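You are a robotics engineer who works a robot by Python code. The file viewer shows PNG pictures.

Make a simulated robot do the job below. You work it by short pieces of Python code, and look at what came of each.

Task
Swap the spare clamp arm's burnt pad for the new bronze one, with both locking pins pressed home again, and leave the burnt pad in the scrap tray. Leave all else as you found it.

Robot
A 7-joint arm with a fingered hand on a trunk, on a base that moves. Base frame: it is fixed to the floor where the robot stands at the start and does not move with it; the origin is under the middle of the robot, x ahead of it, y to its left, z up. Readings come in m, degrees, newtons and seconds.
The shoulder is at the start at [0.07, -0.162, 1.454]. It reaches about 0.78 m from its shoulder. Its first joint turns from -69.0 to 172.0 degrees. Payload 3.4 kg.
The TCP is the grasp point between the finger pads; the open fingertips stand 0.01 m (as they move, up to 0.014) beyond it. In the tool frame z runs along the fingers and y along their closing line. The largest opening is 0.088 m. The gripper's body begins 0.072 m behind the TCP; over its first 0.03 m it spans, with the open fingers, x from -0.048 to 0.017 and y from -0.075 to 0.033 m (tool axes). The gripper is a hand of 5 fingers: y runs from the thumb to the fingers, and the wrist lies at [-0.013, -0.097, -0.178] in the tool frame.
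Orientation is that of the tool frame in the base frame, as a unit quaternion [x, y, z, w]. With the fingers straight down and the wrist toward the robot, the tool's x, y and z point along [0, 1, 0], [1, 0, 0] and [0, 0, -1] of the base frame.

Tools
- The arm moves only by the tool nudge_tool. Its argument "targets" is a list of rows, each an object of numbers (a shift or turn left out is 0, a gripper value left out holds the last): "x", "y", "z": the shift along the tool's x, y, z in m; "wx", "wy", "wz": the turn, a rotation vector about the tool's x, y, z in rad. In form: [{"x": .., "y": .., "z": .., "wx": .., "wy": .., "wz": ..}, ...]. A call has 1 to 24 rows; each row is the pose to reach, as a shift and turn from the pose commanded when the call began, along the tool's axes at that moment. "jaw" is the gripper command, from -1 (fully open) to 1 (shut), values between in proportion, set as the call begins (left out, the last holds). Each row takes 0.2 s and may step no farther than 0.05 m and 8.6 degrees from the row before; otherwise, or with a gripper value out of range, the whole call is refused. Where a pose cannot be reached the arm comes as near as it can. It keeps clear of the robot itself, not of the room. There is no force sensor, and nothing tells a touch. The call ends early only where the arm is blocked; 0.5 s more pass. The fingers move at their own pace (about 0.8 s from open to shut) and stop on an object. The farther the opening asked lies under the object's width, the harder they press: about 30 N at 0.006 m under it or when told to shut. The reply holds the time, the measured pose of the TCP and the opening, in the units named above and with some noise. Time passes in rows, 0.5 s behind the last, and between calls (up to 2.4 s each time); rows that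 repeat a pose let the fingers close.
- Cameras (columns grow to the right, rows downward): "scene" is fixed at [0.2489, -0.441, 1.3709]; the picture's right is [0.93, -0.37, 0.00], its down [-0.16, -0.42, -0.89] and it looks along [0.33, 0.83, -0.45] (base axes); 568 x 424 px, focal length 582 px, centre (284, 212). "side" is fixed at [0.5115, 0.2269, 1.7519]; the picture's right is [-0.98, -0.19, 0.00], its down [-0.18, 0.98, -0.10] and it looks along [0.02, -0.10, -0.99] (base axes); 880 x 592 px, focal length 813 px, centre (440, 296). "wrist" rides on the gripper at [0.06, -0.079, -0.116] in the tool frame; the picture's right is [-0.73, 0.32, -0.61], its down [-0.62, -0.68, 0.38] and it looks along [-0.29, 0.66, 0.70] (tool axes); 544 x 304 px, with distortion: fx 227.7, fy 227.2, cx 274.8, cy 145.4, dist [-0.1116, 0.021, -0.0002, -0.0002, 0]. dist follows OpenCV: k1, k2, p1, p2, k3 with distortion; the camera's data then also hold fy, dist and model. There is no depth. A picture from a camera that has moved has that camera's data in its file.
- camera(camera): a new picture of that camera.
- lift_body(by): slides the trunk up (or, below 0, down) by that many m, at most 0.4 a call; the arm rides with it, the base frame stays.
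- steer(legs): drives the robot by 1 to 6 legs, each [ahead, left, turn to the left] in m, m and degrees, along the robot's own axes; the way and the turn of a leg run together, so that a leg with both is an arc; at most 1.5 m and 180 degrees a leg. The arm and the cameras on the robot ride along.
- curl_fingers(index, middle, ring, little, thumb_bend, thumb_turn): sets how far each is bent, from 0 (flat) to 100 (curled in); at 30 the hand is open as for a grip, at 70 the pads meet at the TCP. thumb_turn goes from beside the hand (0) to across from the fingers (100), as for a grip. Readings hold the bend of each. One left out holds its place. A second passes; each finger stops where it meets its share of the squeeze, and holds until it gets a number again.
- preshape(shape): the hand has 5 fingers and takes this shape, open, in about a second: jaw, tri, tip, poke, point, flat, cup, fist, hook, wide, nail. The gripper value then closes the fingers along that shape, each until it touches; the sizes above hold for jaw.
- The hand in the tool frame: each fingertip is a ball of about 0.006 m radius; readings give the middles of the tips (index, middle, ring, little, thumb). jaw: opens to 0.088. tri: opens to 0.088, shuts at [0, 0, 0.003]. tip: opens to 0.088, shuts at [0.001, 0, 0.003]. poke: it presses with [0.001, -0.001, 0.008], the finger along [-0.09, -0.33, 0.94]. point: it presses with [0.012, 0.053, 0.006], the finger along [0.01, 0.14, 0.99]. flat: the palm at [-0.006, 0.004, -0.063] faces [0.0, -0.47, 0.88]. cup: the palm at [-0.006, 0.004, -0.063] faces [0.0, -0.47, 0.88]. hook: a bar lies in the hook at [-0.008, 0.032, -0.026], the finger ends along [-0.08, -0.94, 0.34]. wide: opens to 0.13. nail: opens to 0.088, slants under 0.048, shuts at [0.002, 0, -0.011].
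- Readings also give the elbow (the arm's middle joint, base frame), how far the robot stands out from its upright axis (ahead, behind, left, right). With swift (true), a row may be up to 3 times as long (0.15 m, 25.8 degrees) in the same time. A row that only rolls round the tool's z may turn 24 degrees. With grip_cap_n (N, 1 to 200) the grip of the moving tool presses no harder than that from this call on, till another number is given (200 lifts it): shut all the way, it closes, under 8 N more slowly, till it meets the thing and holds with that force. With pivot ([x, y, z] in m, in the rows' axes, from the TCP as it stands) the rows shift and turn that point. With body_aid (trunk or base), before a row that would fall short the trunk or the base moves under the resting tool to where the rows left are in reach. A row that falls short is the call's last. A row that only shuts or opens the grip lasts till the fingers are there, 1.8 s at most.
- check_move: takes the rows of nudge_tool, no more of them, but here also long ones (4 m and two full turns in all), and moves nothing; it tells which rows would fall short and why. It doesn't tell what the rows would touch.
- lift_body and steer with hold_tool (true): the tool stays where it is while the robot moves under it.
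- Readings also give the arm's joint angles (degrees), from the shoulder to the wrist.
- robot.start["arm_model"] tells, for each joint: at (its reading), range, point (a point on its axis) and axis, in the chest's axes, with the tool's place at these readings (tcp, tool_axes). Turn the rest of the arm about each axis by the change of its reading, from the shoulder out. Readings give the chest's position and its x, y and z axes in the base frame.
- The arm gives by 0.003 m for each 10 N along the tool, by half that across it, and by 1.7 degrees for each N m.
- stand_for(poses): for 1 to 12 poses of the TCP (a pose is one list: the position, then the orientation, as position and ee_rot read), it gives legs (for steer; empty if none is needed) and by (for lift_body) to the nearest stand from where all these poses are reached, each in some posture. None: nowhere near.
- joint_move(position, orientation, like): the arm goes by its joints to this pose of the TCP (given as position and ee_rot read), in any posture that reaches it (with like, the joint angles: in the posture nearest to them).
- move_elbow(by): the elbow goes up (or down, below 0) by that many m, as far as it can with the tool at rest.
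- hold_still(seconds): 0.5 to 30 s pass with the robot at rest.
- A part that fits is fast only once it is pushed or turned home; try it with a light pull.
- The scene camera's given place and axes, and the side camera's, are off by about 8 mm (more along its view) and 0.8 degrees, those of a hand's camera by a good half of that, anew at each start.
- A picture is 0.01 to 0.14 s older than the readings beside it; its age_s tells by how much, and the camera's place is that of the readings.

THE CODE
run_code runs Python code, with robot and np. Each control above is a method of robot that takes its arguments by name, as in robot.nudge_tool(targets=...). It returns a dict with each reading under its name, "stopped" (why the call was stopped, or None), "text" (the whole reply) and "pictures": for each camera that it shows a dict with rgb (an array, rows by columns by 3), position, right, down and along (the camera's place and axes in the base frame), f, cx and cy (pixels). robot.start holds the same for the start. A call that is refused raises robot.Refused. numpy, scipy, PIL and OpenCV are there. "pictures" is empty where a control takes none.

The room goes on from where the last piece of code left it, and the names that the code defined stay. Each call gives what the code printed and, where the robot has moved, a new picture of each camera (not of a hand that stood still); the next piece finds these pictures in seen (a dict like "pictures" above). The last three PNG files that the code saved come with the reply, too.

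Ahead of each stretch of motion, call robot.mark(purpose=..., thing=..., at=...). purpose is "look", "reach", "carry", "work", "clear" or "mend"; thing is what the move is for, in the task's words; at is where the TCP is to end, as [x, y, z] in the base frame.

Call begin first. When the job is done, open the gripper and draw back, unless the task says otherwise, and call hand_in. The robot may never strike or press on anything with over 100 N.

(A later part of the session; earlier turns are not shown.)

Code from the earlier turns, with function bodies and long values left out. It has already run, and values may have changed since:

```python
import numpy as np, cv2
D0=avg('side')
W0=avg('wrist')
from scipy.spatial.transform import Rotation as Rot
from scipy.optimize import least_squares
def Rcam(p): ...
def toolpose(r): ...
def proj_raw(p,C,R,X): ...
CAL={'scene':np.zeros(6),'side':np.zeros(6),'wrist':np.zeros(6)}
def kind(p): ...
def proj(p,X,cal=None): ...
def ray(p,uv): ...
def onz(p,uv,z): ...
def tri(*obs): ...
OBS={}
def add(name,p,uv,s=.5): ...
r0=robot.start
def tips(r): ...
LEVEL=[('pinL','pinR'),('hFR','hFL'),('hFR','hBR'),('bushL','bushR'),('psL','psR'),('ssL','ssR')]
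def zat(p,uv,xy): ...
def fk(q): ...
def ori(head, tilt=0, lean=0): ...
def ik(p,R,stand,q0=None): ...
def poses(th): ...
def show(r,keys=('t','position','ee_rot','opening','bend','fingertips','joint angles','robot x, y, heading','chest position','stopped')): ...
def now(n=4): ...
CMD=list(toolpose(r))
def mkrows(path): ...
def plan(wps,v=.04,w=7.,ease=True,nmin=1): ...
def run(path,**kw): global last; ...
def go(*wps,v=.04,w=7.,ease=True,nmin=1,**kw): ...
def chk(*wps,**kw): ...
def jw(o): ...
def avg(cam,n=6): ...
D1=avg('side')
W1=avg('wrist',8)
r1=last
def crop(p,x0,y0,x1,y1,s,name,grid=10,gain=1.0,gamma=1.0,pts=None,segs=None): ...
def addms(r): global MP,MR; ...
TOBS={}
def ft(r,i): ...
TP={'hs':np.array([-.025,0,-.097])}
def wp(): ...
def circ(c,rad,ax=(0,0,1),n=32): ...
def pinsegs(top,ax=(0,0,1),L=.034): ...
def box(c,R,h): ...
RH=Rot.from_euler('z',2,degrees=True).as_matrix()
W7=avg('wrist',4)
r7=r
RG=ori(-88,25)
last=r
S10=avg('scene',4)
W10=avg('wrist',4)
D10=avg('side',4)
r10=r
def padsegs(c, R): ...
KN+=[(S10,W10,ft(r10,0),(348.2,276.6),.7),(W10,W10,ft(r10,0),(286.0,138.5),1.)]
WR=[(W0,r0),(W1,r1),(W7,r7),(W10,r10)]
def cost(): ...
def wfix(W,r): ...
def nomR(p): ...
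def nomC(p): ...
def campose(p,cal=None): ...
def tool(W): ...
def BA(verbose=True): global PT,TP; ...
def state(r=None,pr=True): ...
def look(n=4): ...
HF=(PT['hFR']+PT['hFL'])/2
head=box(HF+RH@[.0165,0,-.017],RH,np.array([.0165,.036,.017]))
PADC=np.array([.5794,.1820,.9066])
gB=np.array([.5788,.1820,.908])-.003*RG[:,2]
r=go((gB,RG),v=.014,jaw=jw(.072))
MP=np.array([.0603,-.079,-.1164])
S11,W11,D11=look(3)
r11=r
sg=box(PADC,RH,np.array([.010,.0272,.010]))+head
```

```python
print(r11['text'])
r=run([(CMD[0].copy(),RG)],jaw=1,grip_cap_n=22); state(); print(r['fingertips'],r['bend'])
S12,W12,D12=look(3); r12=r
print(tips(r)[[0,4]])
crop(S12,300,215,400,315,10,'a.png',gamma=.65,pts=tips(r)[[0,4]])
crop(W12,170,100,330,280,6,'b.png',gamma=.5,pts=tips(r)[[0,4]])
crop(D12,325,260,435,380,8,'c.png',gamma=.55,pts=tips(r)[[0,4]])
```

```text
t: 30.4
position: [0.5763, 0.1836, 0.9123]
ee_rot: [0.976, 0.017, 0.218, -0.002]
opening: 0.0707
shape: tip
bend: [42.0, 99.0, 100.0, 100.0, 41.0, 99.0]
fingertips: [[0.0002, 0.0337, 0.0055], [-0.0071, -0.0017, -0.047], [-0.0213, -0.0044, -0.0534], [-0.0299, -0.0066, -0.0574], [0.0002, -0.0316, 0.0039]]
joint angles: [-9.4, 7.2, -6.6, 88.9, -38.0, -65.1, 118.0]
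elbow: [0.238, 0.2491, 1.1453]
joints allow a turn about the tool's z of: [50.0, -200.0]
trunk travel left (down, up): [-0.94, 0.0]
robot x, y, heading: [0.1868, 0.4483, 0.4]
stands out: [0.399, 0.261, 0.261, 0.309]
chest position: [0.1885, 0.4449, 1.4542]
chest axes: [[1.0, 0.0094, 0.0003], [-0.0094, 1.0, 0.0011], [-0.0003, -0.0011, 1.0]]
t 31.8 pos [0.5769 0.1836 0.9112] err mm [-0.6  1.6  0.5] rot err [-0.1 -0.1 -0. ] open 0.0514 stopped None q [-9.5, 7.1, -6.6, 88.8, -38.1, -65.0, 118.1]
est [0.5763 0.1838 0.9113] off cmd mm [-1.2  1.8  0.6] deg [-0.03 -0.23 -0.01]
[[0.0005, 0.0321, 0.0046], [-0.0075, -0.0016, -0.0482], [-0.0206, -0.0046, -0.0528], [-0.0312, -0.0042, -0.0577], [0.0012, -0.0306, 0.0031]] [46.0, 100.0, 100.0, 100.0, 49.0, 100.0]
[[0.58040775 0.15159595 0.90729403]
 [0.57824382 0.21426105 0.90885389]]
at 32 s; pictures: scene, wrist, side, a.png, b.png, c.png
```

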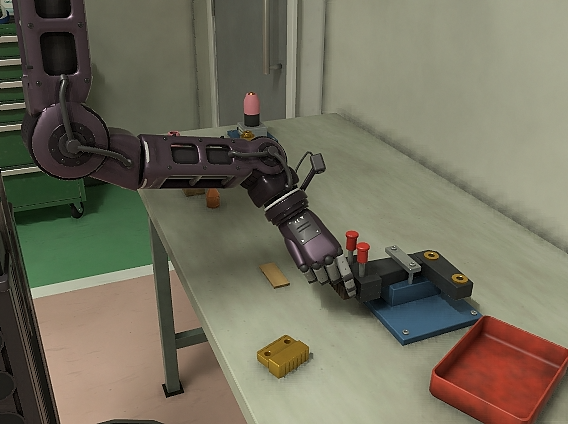

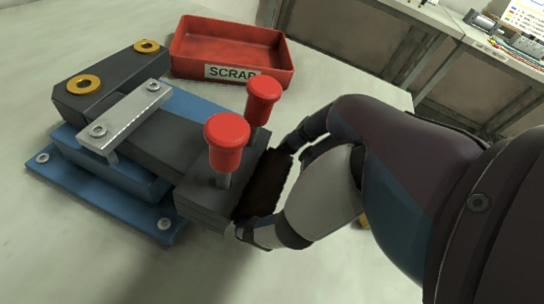

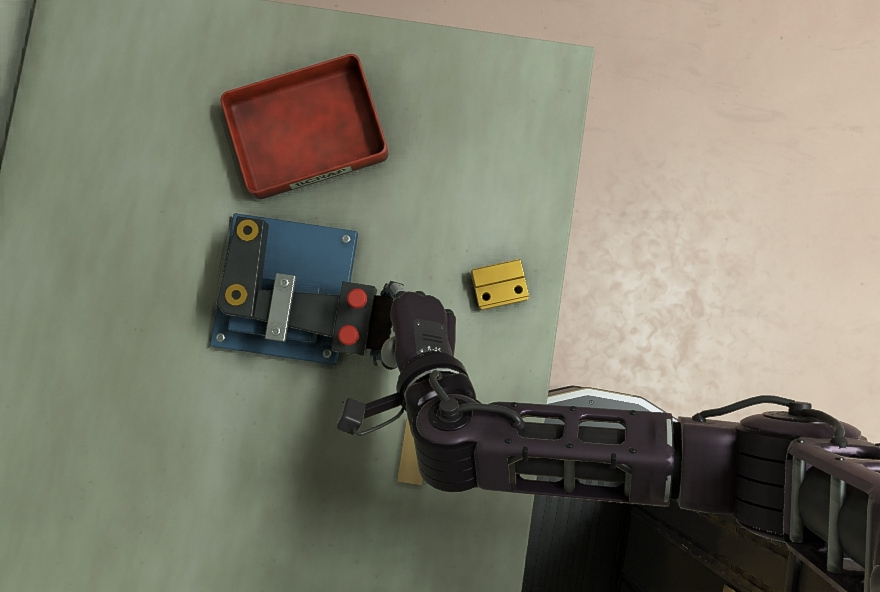

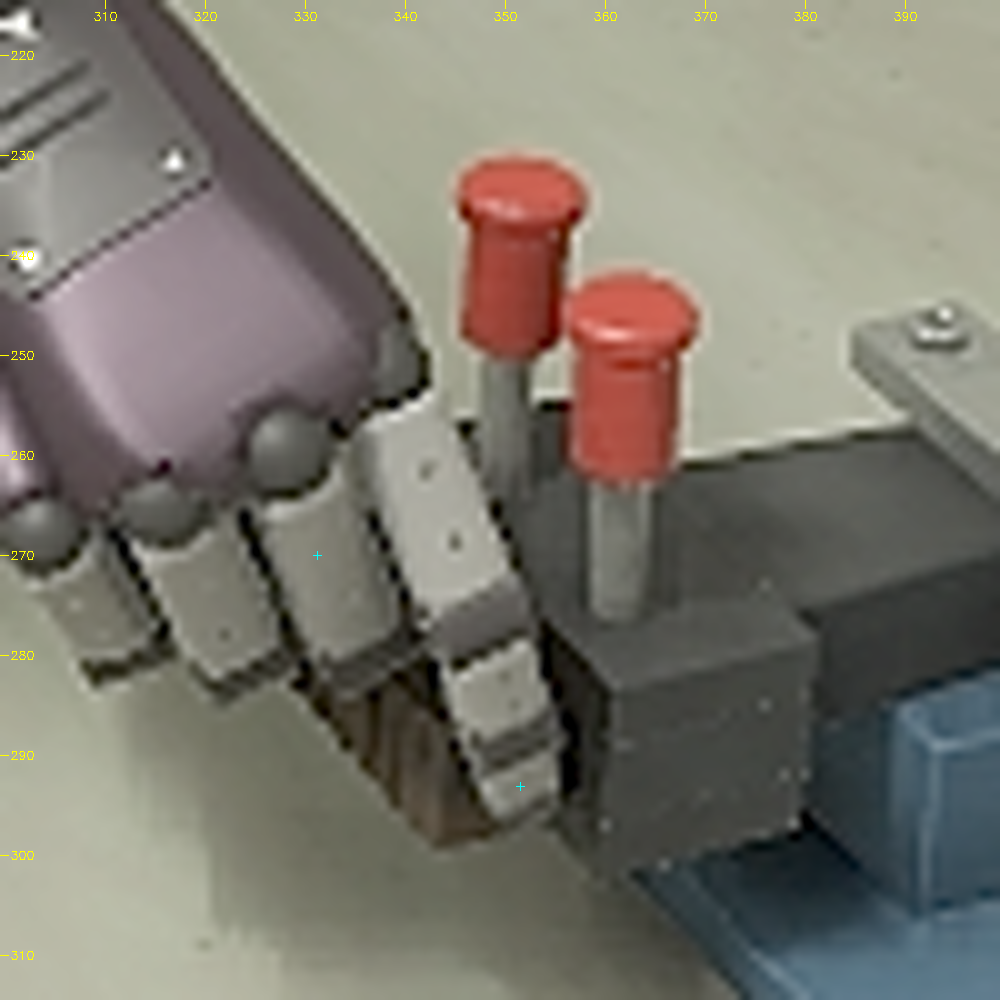

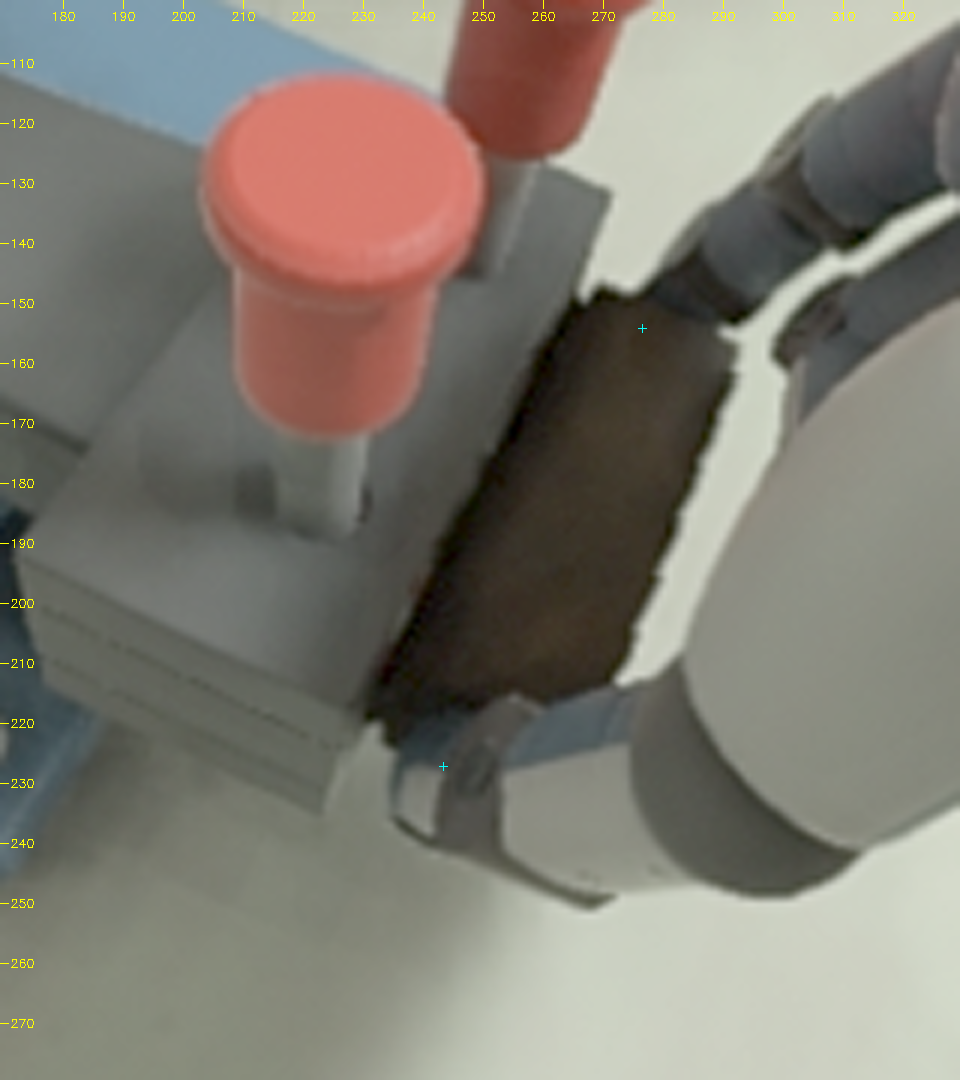

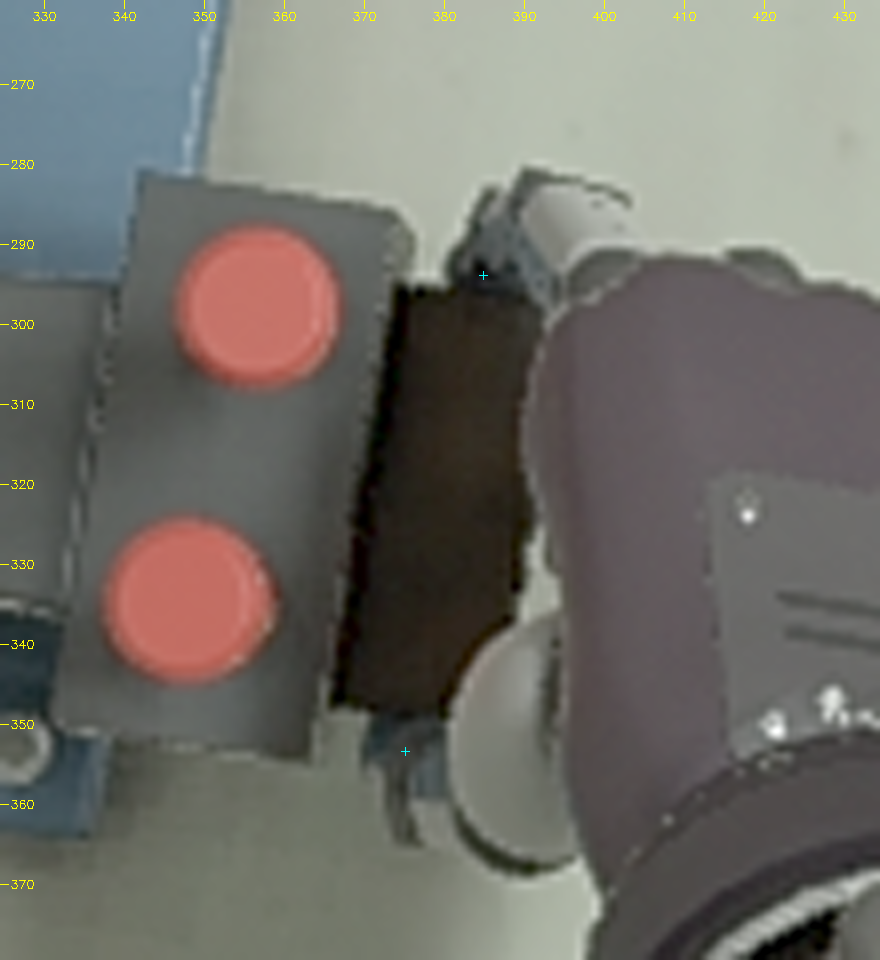

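```python
U=RH[:,0]; V=RH[:,1]
cB=CMD[0].copy(); eB=state(pr=False)[0]
robot.mark(purpose='work',thing='burnt pad',at=list(cB-.04*U))
r=go((cB-.010*U,RG),v=.003,ease=False); state(); print(r['fingertips'],r['bend'])
S13,W13,D13=look(3); r13=r
crop(S13,300,215,400,315,10,'a.png',gamma=.65)
crop(W13,170,100,330,280,6,'b.png',gamma=.5)
crop(D13,325,260,435,380,8,'c.png',gamma=.55)
```

```text
t 32.9 pos [0.5721 0.1841 0.9107] err mm [ 4.6  2.5 -0. ] rot err [ 0.  -0.4  0. ] open 0.0488 stopped None q [-10.8, 7.1, -6.4, 90.1, -38.3, -64.6, 118.3]
est [0.5722 0.1841 0.9116] off cmd mm [4.7 2.5 0.9] deg [ 0.08 -0.49  0.17]
[[0.0029, 0.0319, 0.0042], [-0.0071, -0.0012, -0.0484], [-0.0209, -0.0039, -0.0542], [-0.0311, -0.0042, -0.0587], [0.0024, -0.0313, 0.0029]] [46.0, 100.0, 100.0, 100.0, 51.0, 98.0]
at 33 s; pictures: scene, wrist, side, a.png, b.png, c.png
```

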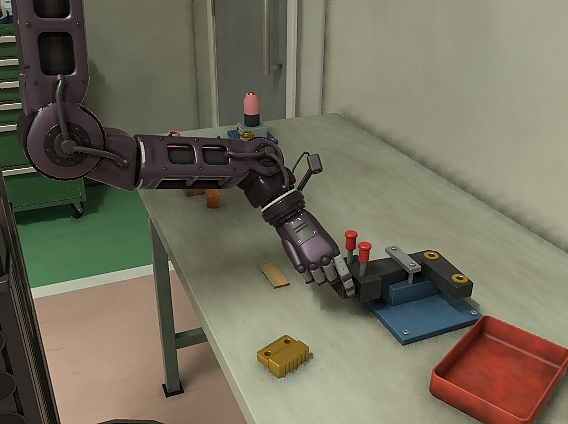

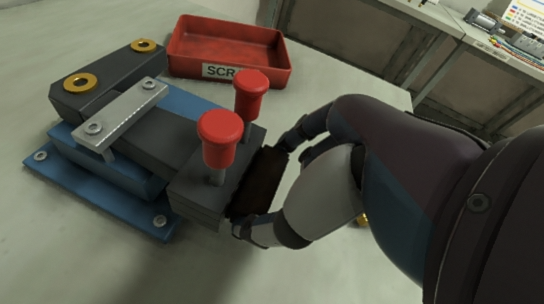

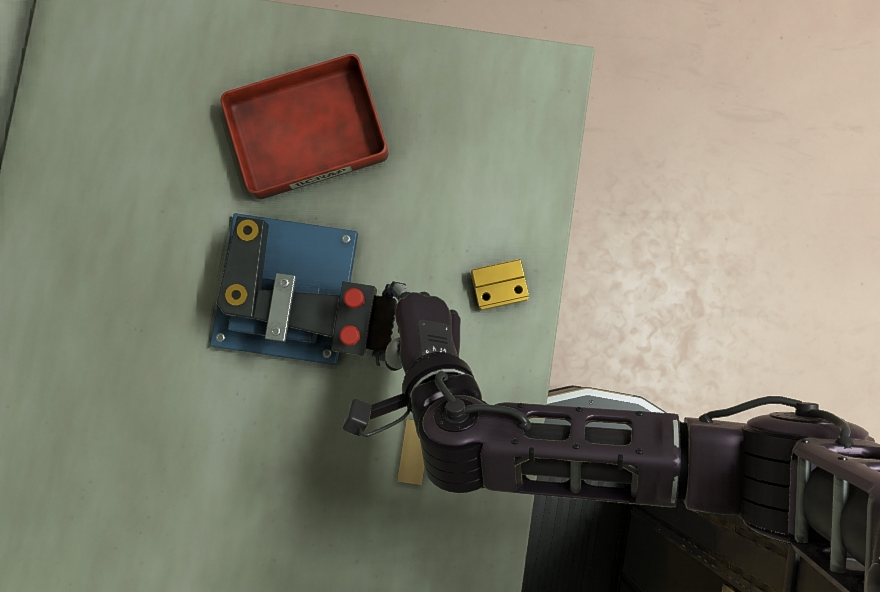

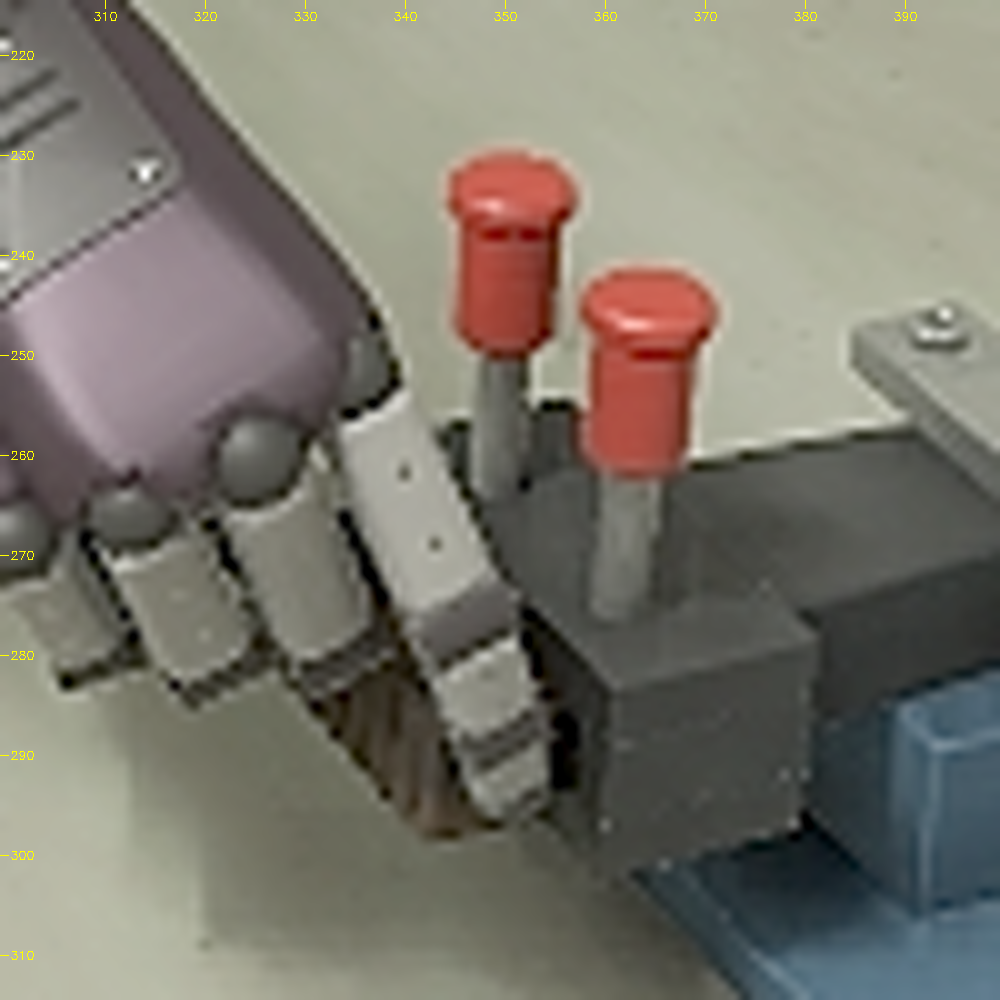

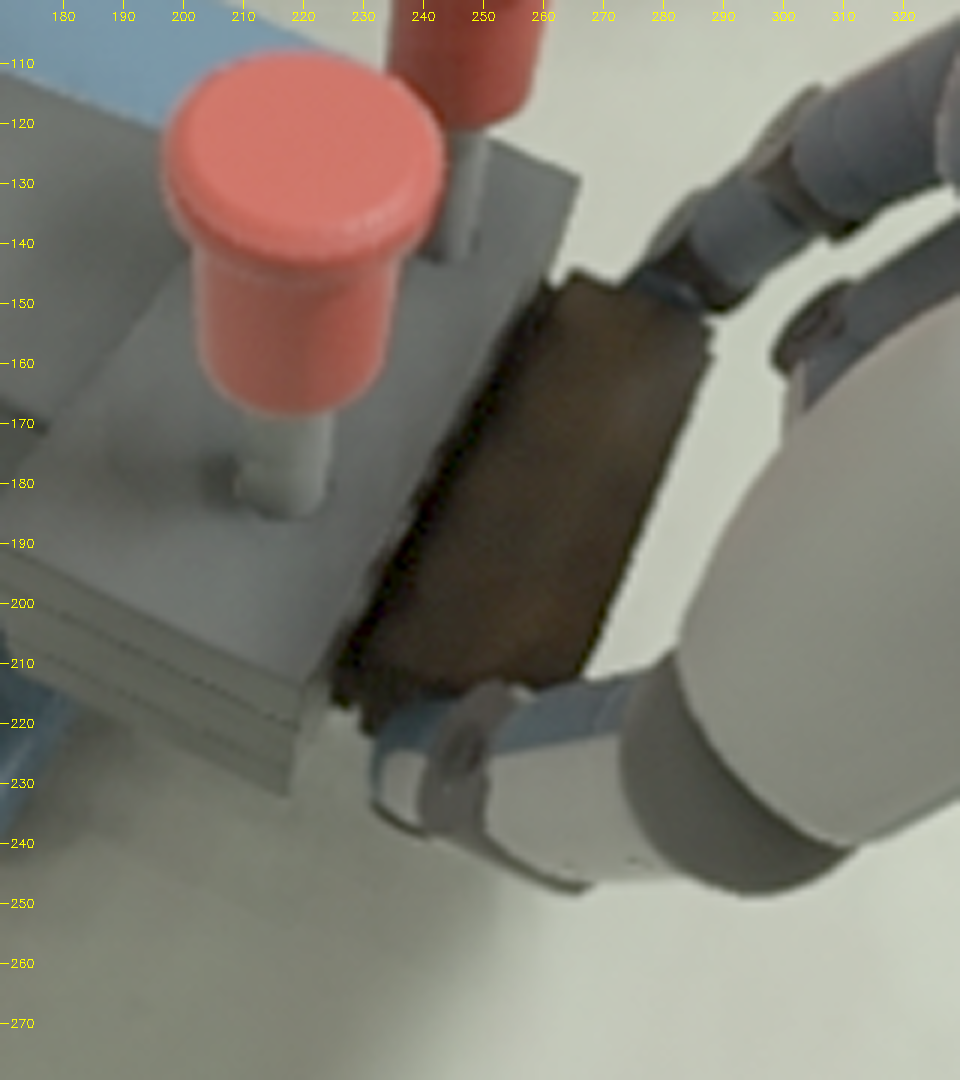

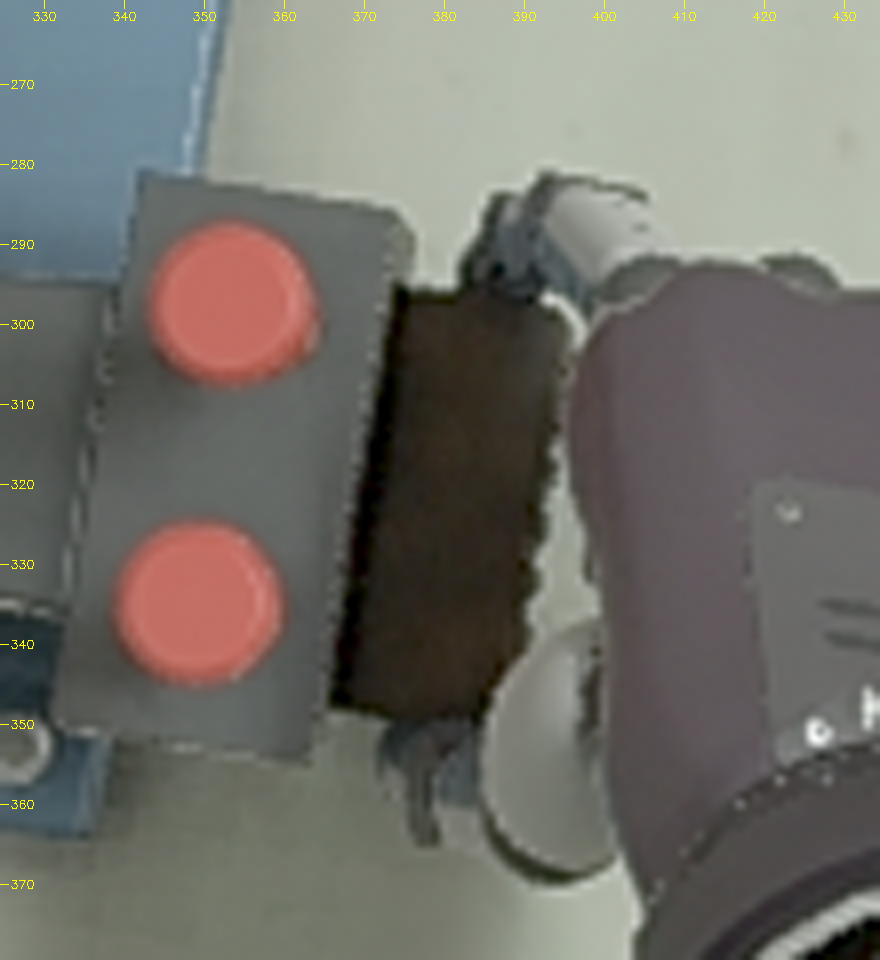

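```python
robot.mark(purpose='mend',thing='burnt pad',at=list(cB))
r=go((cB+.002*U,RG),v=.004,ease=False); state(); print(r['fingertips'])
r=run([(CMD[0].copy(),RG)],jaw=-1); state(); print(r['fingertips'],r['bend'])
S14,W14,D14=look(3); r14=r
crop(S14,300,215,400,315,10,'a.png',gamma=.65)
crop(D14,325,260,435,380,8,'c.png',gamma=.55)
ST=(0.1885,0.445,0.5,1.454)
for hd in (-20,2,25):
    q,e,m,el=ik([.602,.165,.965],ori(hd,45),ST); print('pick',hd,round(e*1000),round(m),np.round(np.degrees(q)),np.round(el,2))
for xy in ((.60,.31),(.60,.38),(.68,.33),(.5,.2)):
  for hd in (2,25,50,75):
    q,e,m,el=ik([*xy,.864],ori(hd,-39),ST); print('lay',xy,hd,round(e*1000),round(m),np.round(np.degrees(q)),np.round(el,2))
```

```text
t 33.8 pos [0.5766 0.1843 0.9112] err mm [-2.9  2.3  0.5] rot err [ 0.1 -0.1 -0.1] open 0.0484 stopped None q [-9.4, 6.8, -6.3, 88.7, -38.2, -64.9, 117.8]
est [0.5762 0.1841 0.9114] off cmd mm [-3.4  2.   0.7] deg [ 0.1  -0.2  -0.11]
[[0.0009, 0.0308, 0.0042], [-0.0071, -0.0012, -0.0484], [-0.0209, -0.0039, -0.0542], [-0.0311, -0.0042, -0.0587], [0.0008, -0.0299, 0.0029]]
t 35.4 pos [0.578  0.1839 0.9113] err mm [-1.5  1.9  0.6] rot err [-0.1 -0.2 -0. ] open 0.0832 stopped None q [-9.3, 6.8, -6.3, 88.8, -38.2, -64.9, 117.8]
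est [0.5777 0.1842 0.912 ] off cmd mm [-1.8  2.2  1.3] deg [-0.03 -0.17 -0.05]
[[-0.0004, 0.0492, 0.0012], [-0.0068, -0.0052, -0.0399], [-0.0205, -0.0063, -0.0468], [-0.0293, -0.0054, -0.052], [-0.0003, -0.0503, 0.0001]] [31.0, 93.0, 96.0, 97.0, 34.0, 97.0]
pick -20 0 64 [  7.  60. -56.  80.  53.  12.  62.] [0.3  0.03 1.28]
pick 2 0 48 [ 28.  59. -80.  63.   8.  33. 103.] [0.35 0.04 1.29]
pick 25 0 6 [ 22.  36. -16.  35. 106. -75. -57.] [0.38 0.11 1.23]
lay (0.6, 0.31) 2 0 23 [  4.   1. -31.  62. -56. -58.  45.] [0.31 0.3  1.15]
lay (0.6, 0.31) 25 0 36 [  0.  13. -40.  72. -49. -44.  36.] [0.29 0.24 1.15]
lay (0.6, 0.31) 50 0 42 [ -3.  19. -35.  75. -37. -20.  11.] [0.27 0.2  1.16]
lay (0.6, 0.31) 75 0 56 [  7.  33. -53.  72.  -7.  -2. -14.] [0.31 0.14 1.19]
lay (0.6, 0.38) 2 0 16 [  9.  -7. -37.  51. -59. -63.  52.] [0.33 0.34 1.16]
lay (0.6, 0.38) 25 0 27 [  4.   4. -45.  65. -53. -50.  39.] [0.3  0.28 1.15]
lay (0.6, 0.38) 50 0 38 [  2.  15. -47.  73. -45. -29.  22.] [0.29 0.23 1.15]
lay (0.6, 0.38) 75 0 47 [  7.  24. -53.  72. -12.  -9. -14.] [0.31 0.18 1.17]
lay (0.68, 0.33) 2 0 17 [ 25.  -6. -40.  30. -51. -53.  57.] [0.41 0.34 1.19]
lay (0.68, 0.33) 25 0 29 [ 16.   6. -44.  52. -46. -41.  39.] [0.37 0.27 1.16]
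lay (0.68, 0.33) 50 0 37 [ 12.  14. -39.  59. -32. -17.   9.] [0.34 0.23 1.16]
lay (0.68, 0.33) 75 0 48 [ 24.  25. -66.  54.  -3.   2.  -8.] [0.39 0.18 1.19]
lay (0.5, 0.2) 2 0 31 [-17.  14. -21.  83. -55. -50.  43.] [0.2  0.22 1.16]
lay (0.5, 0.2) 25 0 41 [-23.  18. -17.  86. -56. -27.  33.] [0.17 0.19 1.17]
lay (0.5, 0.2) 50 0 41 [-25.  25. -14.  84. -24.  -3.  -8.] [0.17 0.16 1.19]
lay (0.5, 0.2) 75 0 52 [-14.  44. -39.  77.  -4.  13. -21.] [0.23 0.08 1.22]
at 35 s; pictures: scene, wrist, side, a.png, c.png
```

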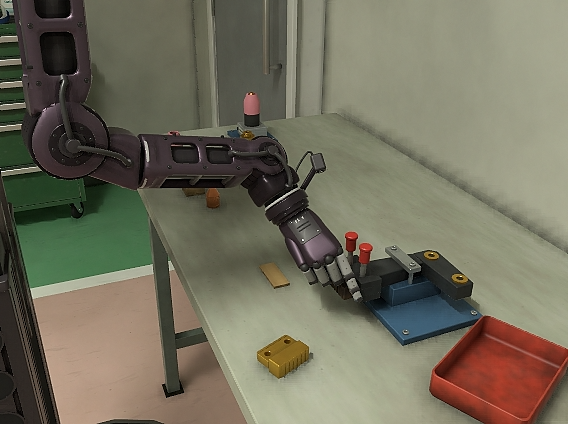

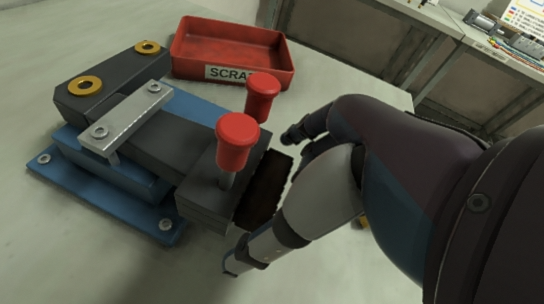

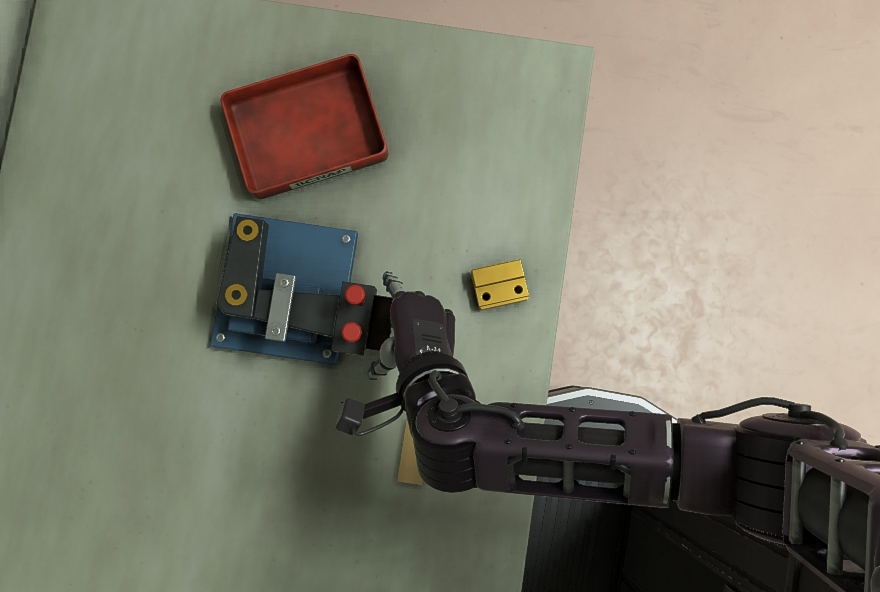

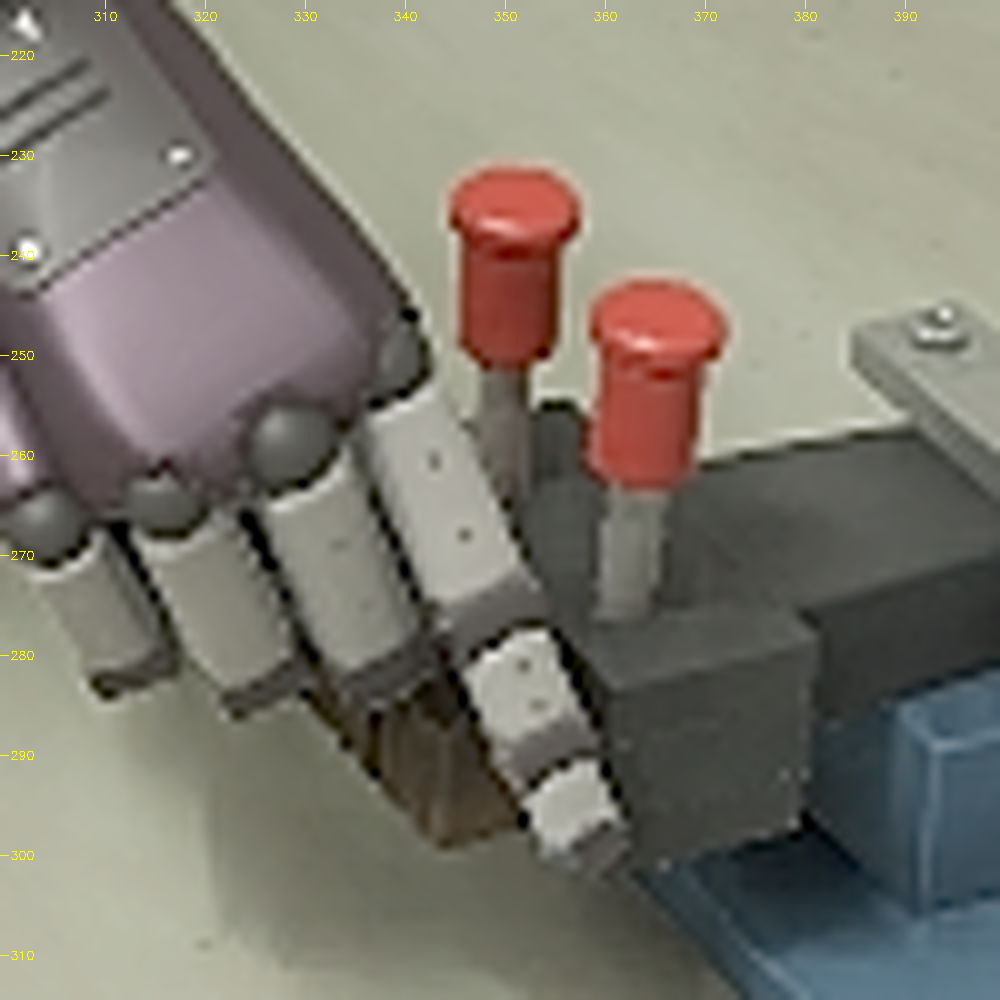

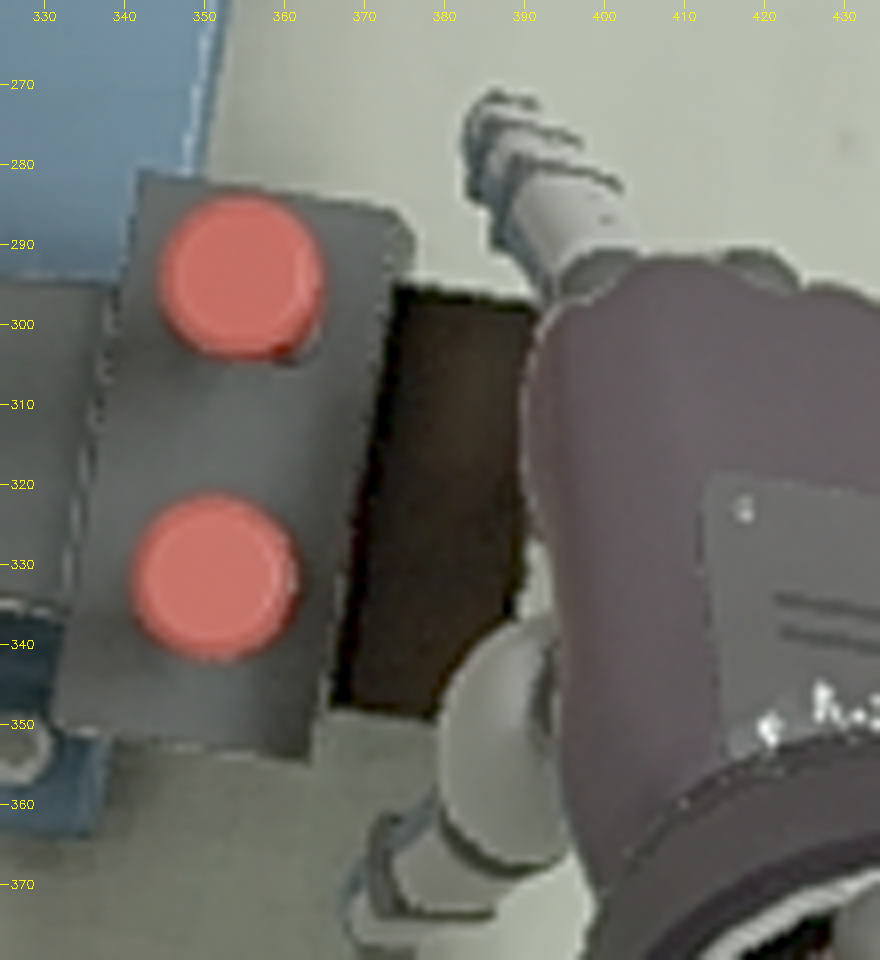

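```python
topR=tri((D14,(354.5,294.0)),(S14,(365.2,245.4))); topL=tri((D14,(351.3,331.6)),(S14,(351.0,234.4)))
holeR=np.r_[PT['pinR'][:2],.9242]; holeL=np.r_[PT['pinL'][:2],.9242]
print(topR,topL,holeR,holeL)
RK=ori(-8,45)
axR=(topR-holeR)/np.linalg.norm(topR-holeR)
kR=topR-.0135*axR
pre=kR-.038*RK[:,2]
CMD[0]=state(pr=False)[0]
wps=[([.560,.182,.945],RG),([.548,.160,.985],ori(-60,32)),([.570,.138,.997],ori(-30,40)),(pre,RK)]
path=plan(wps,v=.025,w=7.5); print(len(path))
print(robot.check_move(targets=mkrows(path))['text'])
mind=9
for p,R in path:
    T=(p+np.array(last['fingertips'])@R.T)
    for t in (topR,topL): mind=min(mind,np.min(np.linalg.norm(T-(t-[0,0,.008]),axis=1)))
print('nearest tip to a knob',mind)
if mind>.025:
    robot.mark(purpose='reach',thing='right locking pin',at=list(kR))
    r=run(path); state()
    S15,W15,D15=look(3); r15=r
    sg=pinsegs(topR,axR)+pinsegs(topL,topL-holeL)+head
    crop(W15,150,80,330,280,5,'b.png',gamma=.65,segs=sg,pts=tips(r)[[0,4]])
    crop(S15,300,200,420,315,9,'a.png',gamma=.65,pts=tips(r)[[0,4]])
```

```text
[0.60314443 0.16322779 0.97368057] [0.59927467 0.19915693 0.97320373] [0.60209033 0.16472849 0.9242    ] [0.60046341 0.20062701 0.9242    ]
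15
every row is in reach
fingertips at the last pose, as now bent (base frame): [[0.648, 0.131, 0.985], [0.591, 0.104, 1.01], [0.587, 0.09, 1.005], [0.585, 0.08, 1.002], [0.55, 0.144, 0.985]]
nearest tip to a knob 0.05275827693120029
t 39.4 pos [0.6004 0.1363 0.9859] err mm [ 1.3 -0.7 -1.2] rot err [-0.2 -0.  -0.4] open 0.0832 stopped None q [11.4, 63.3, -56.5, 72.9, 1.2, 23.0, 110.1]
est [0.6002 0.1368 0.9861] off cmd mm [ 1.1 -0.2 -0.9] deg [-0.07  0.03 -0.42]
at 39 s; pictures: scene, wrist, side, b.png, a.png
```

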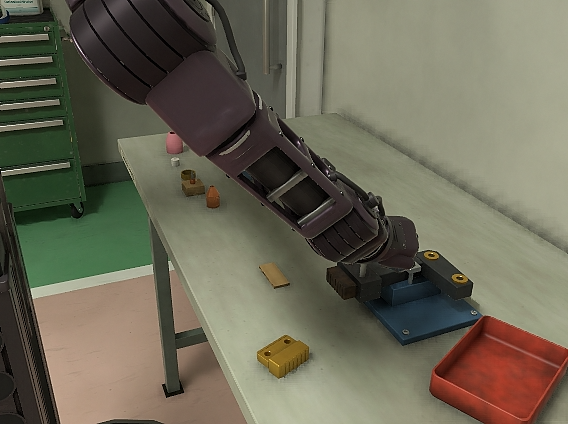

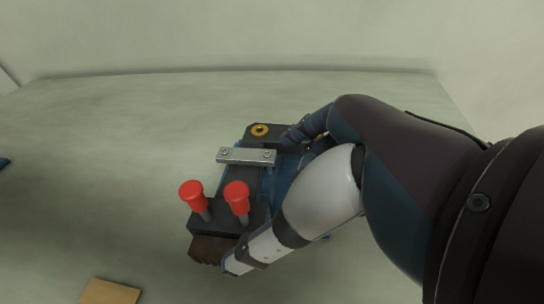

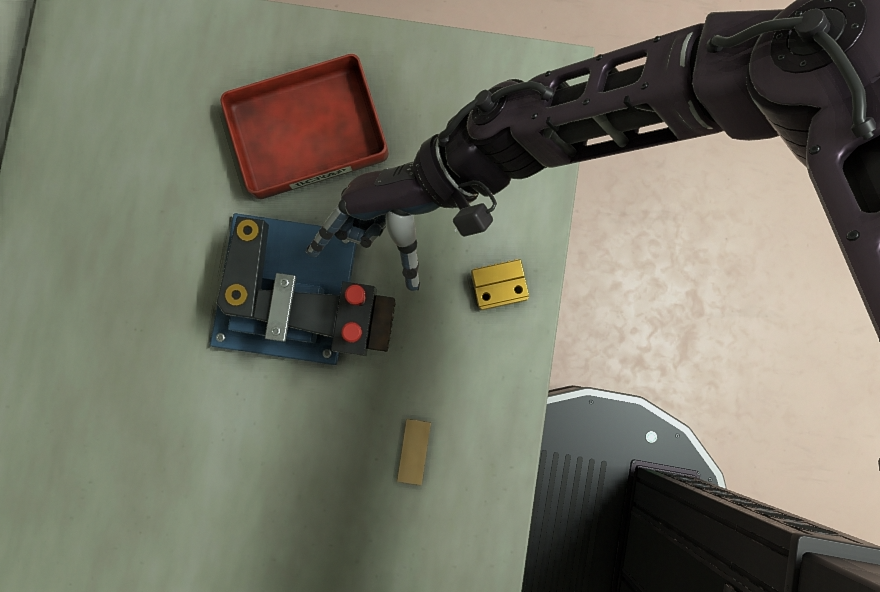

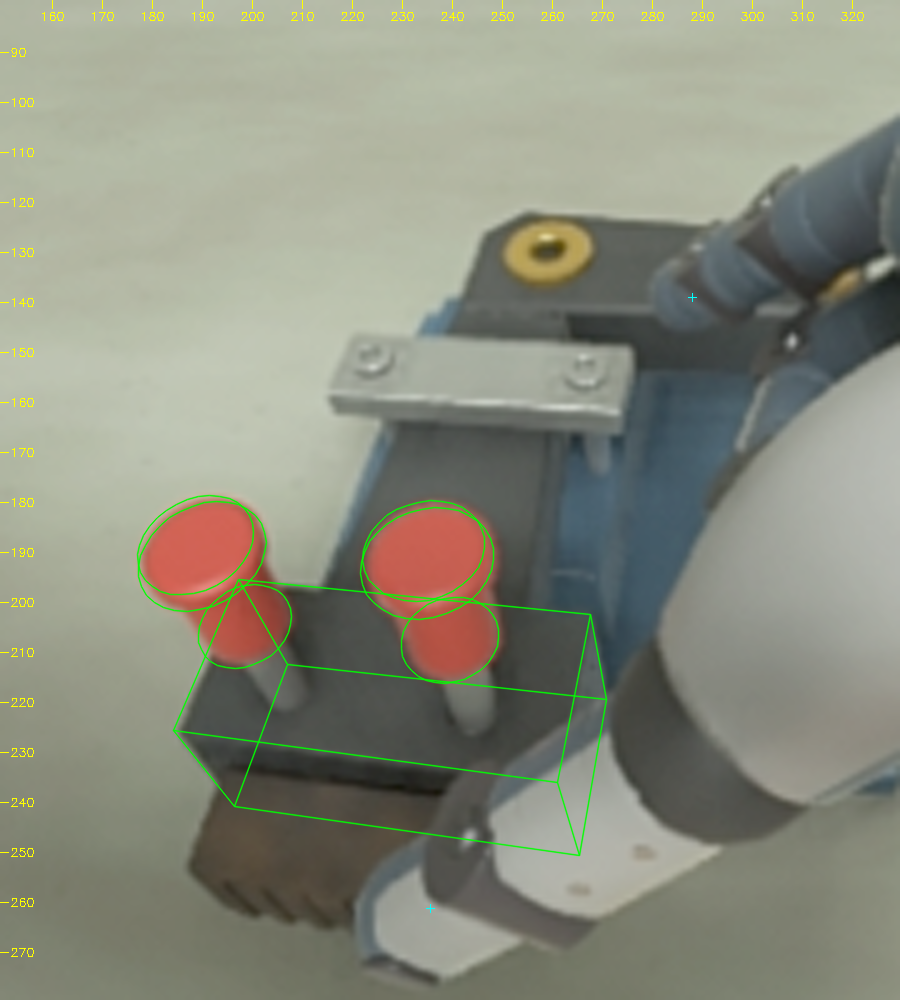

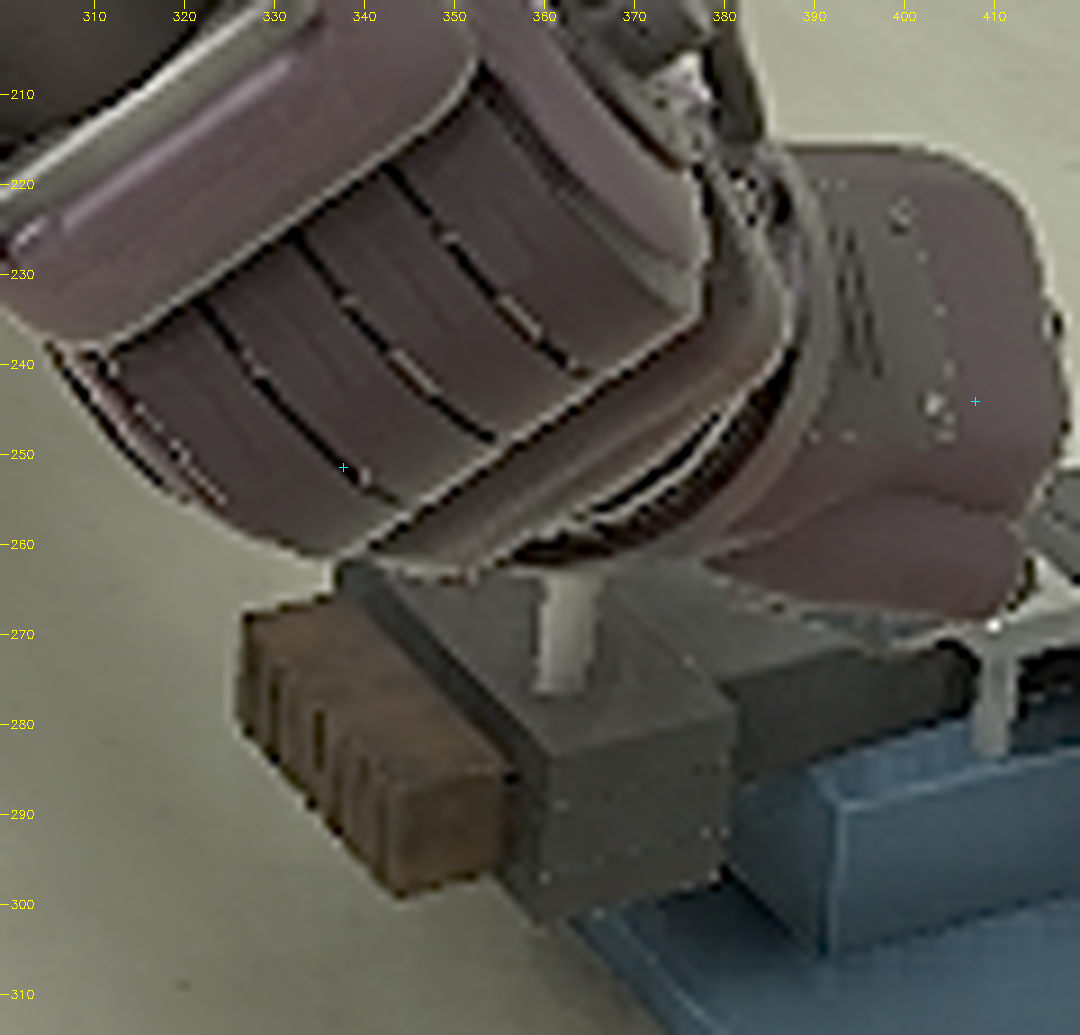

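```python
CMD[0]=state(pr=False)[0]
g=kR-.003*RK[:,2]
r=go((g,RK),v=.012,jaw=jw(.056)); state(); print(r['fingertips'],r['bend'])
Wa=wfix(avg('wrist',2),r); Da=avg('side',2); ra=r
print('tip mid - knob',np.round((tips(r)[[0,4]].mean(0)-kR)@RK*1000,1))
crop(Wa,180,100,330,260,6,'b.png',gamma=.65,segs=sg,pts=tips(r)[[0,4]])
crop(Da,300,240,420,360,8,'c.png',gamma=.65,pts=tips(r)[[0,4]])
```

```text
t 40.9 pos [0.603  0.1613 0.9623] err mm [ 0.4 -0.2 -0. ] rot err [-0.2 -0.  -0.4] open 0.0552 stopped None q [11.6, 58.1, -56.5, 70.3, 0.5, 21.3, 108.0]
est [0.6032 0.1616 0.9628] off cmd mm [0.6 0.1 0.5] deg [ 0.    0.06 -0.29]
[[0.0003, 0.0339, 0.0034], [-0.0069, -0.0032, -0.0391], [-0.0205, -0.0063, -0.0468], [-0.0293, -0.0054, -0.052], [0.0, -0.034, 0.0021]] [44.0, 93.0, 95.0, 96.0, 45.0, 100.0]
tip mid - knob [ 0.   0.4 -0.4]
at 41 s; pictures: scene, wrist, side, b.png, c.png
```

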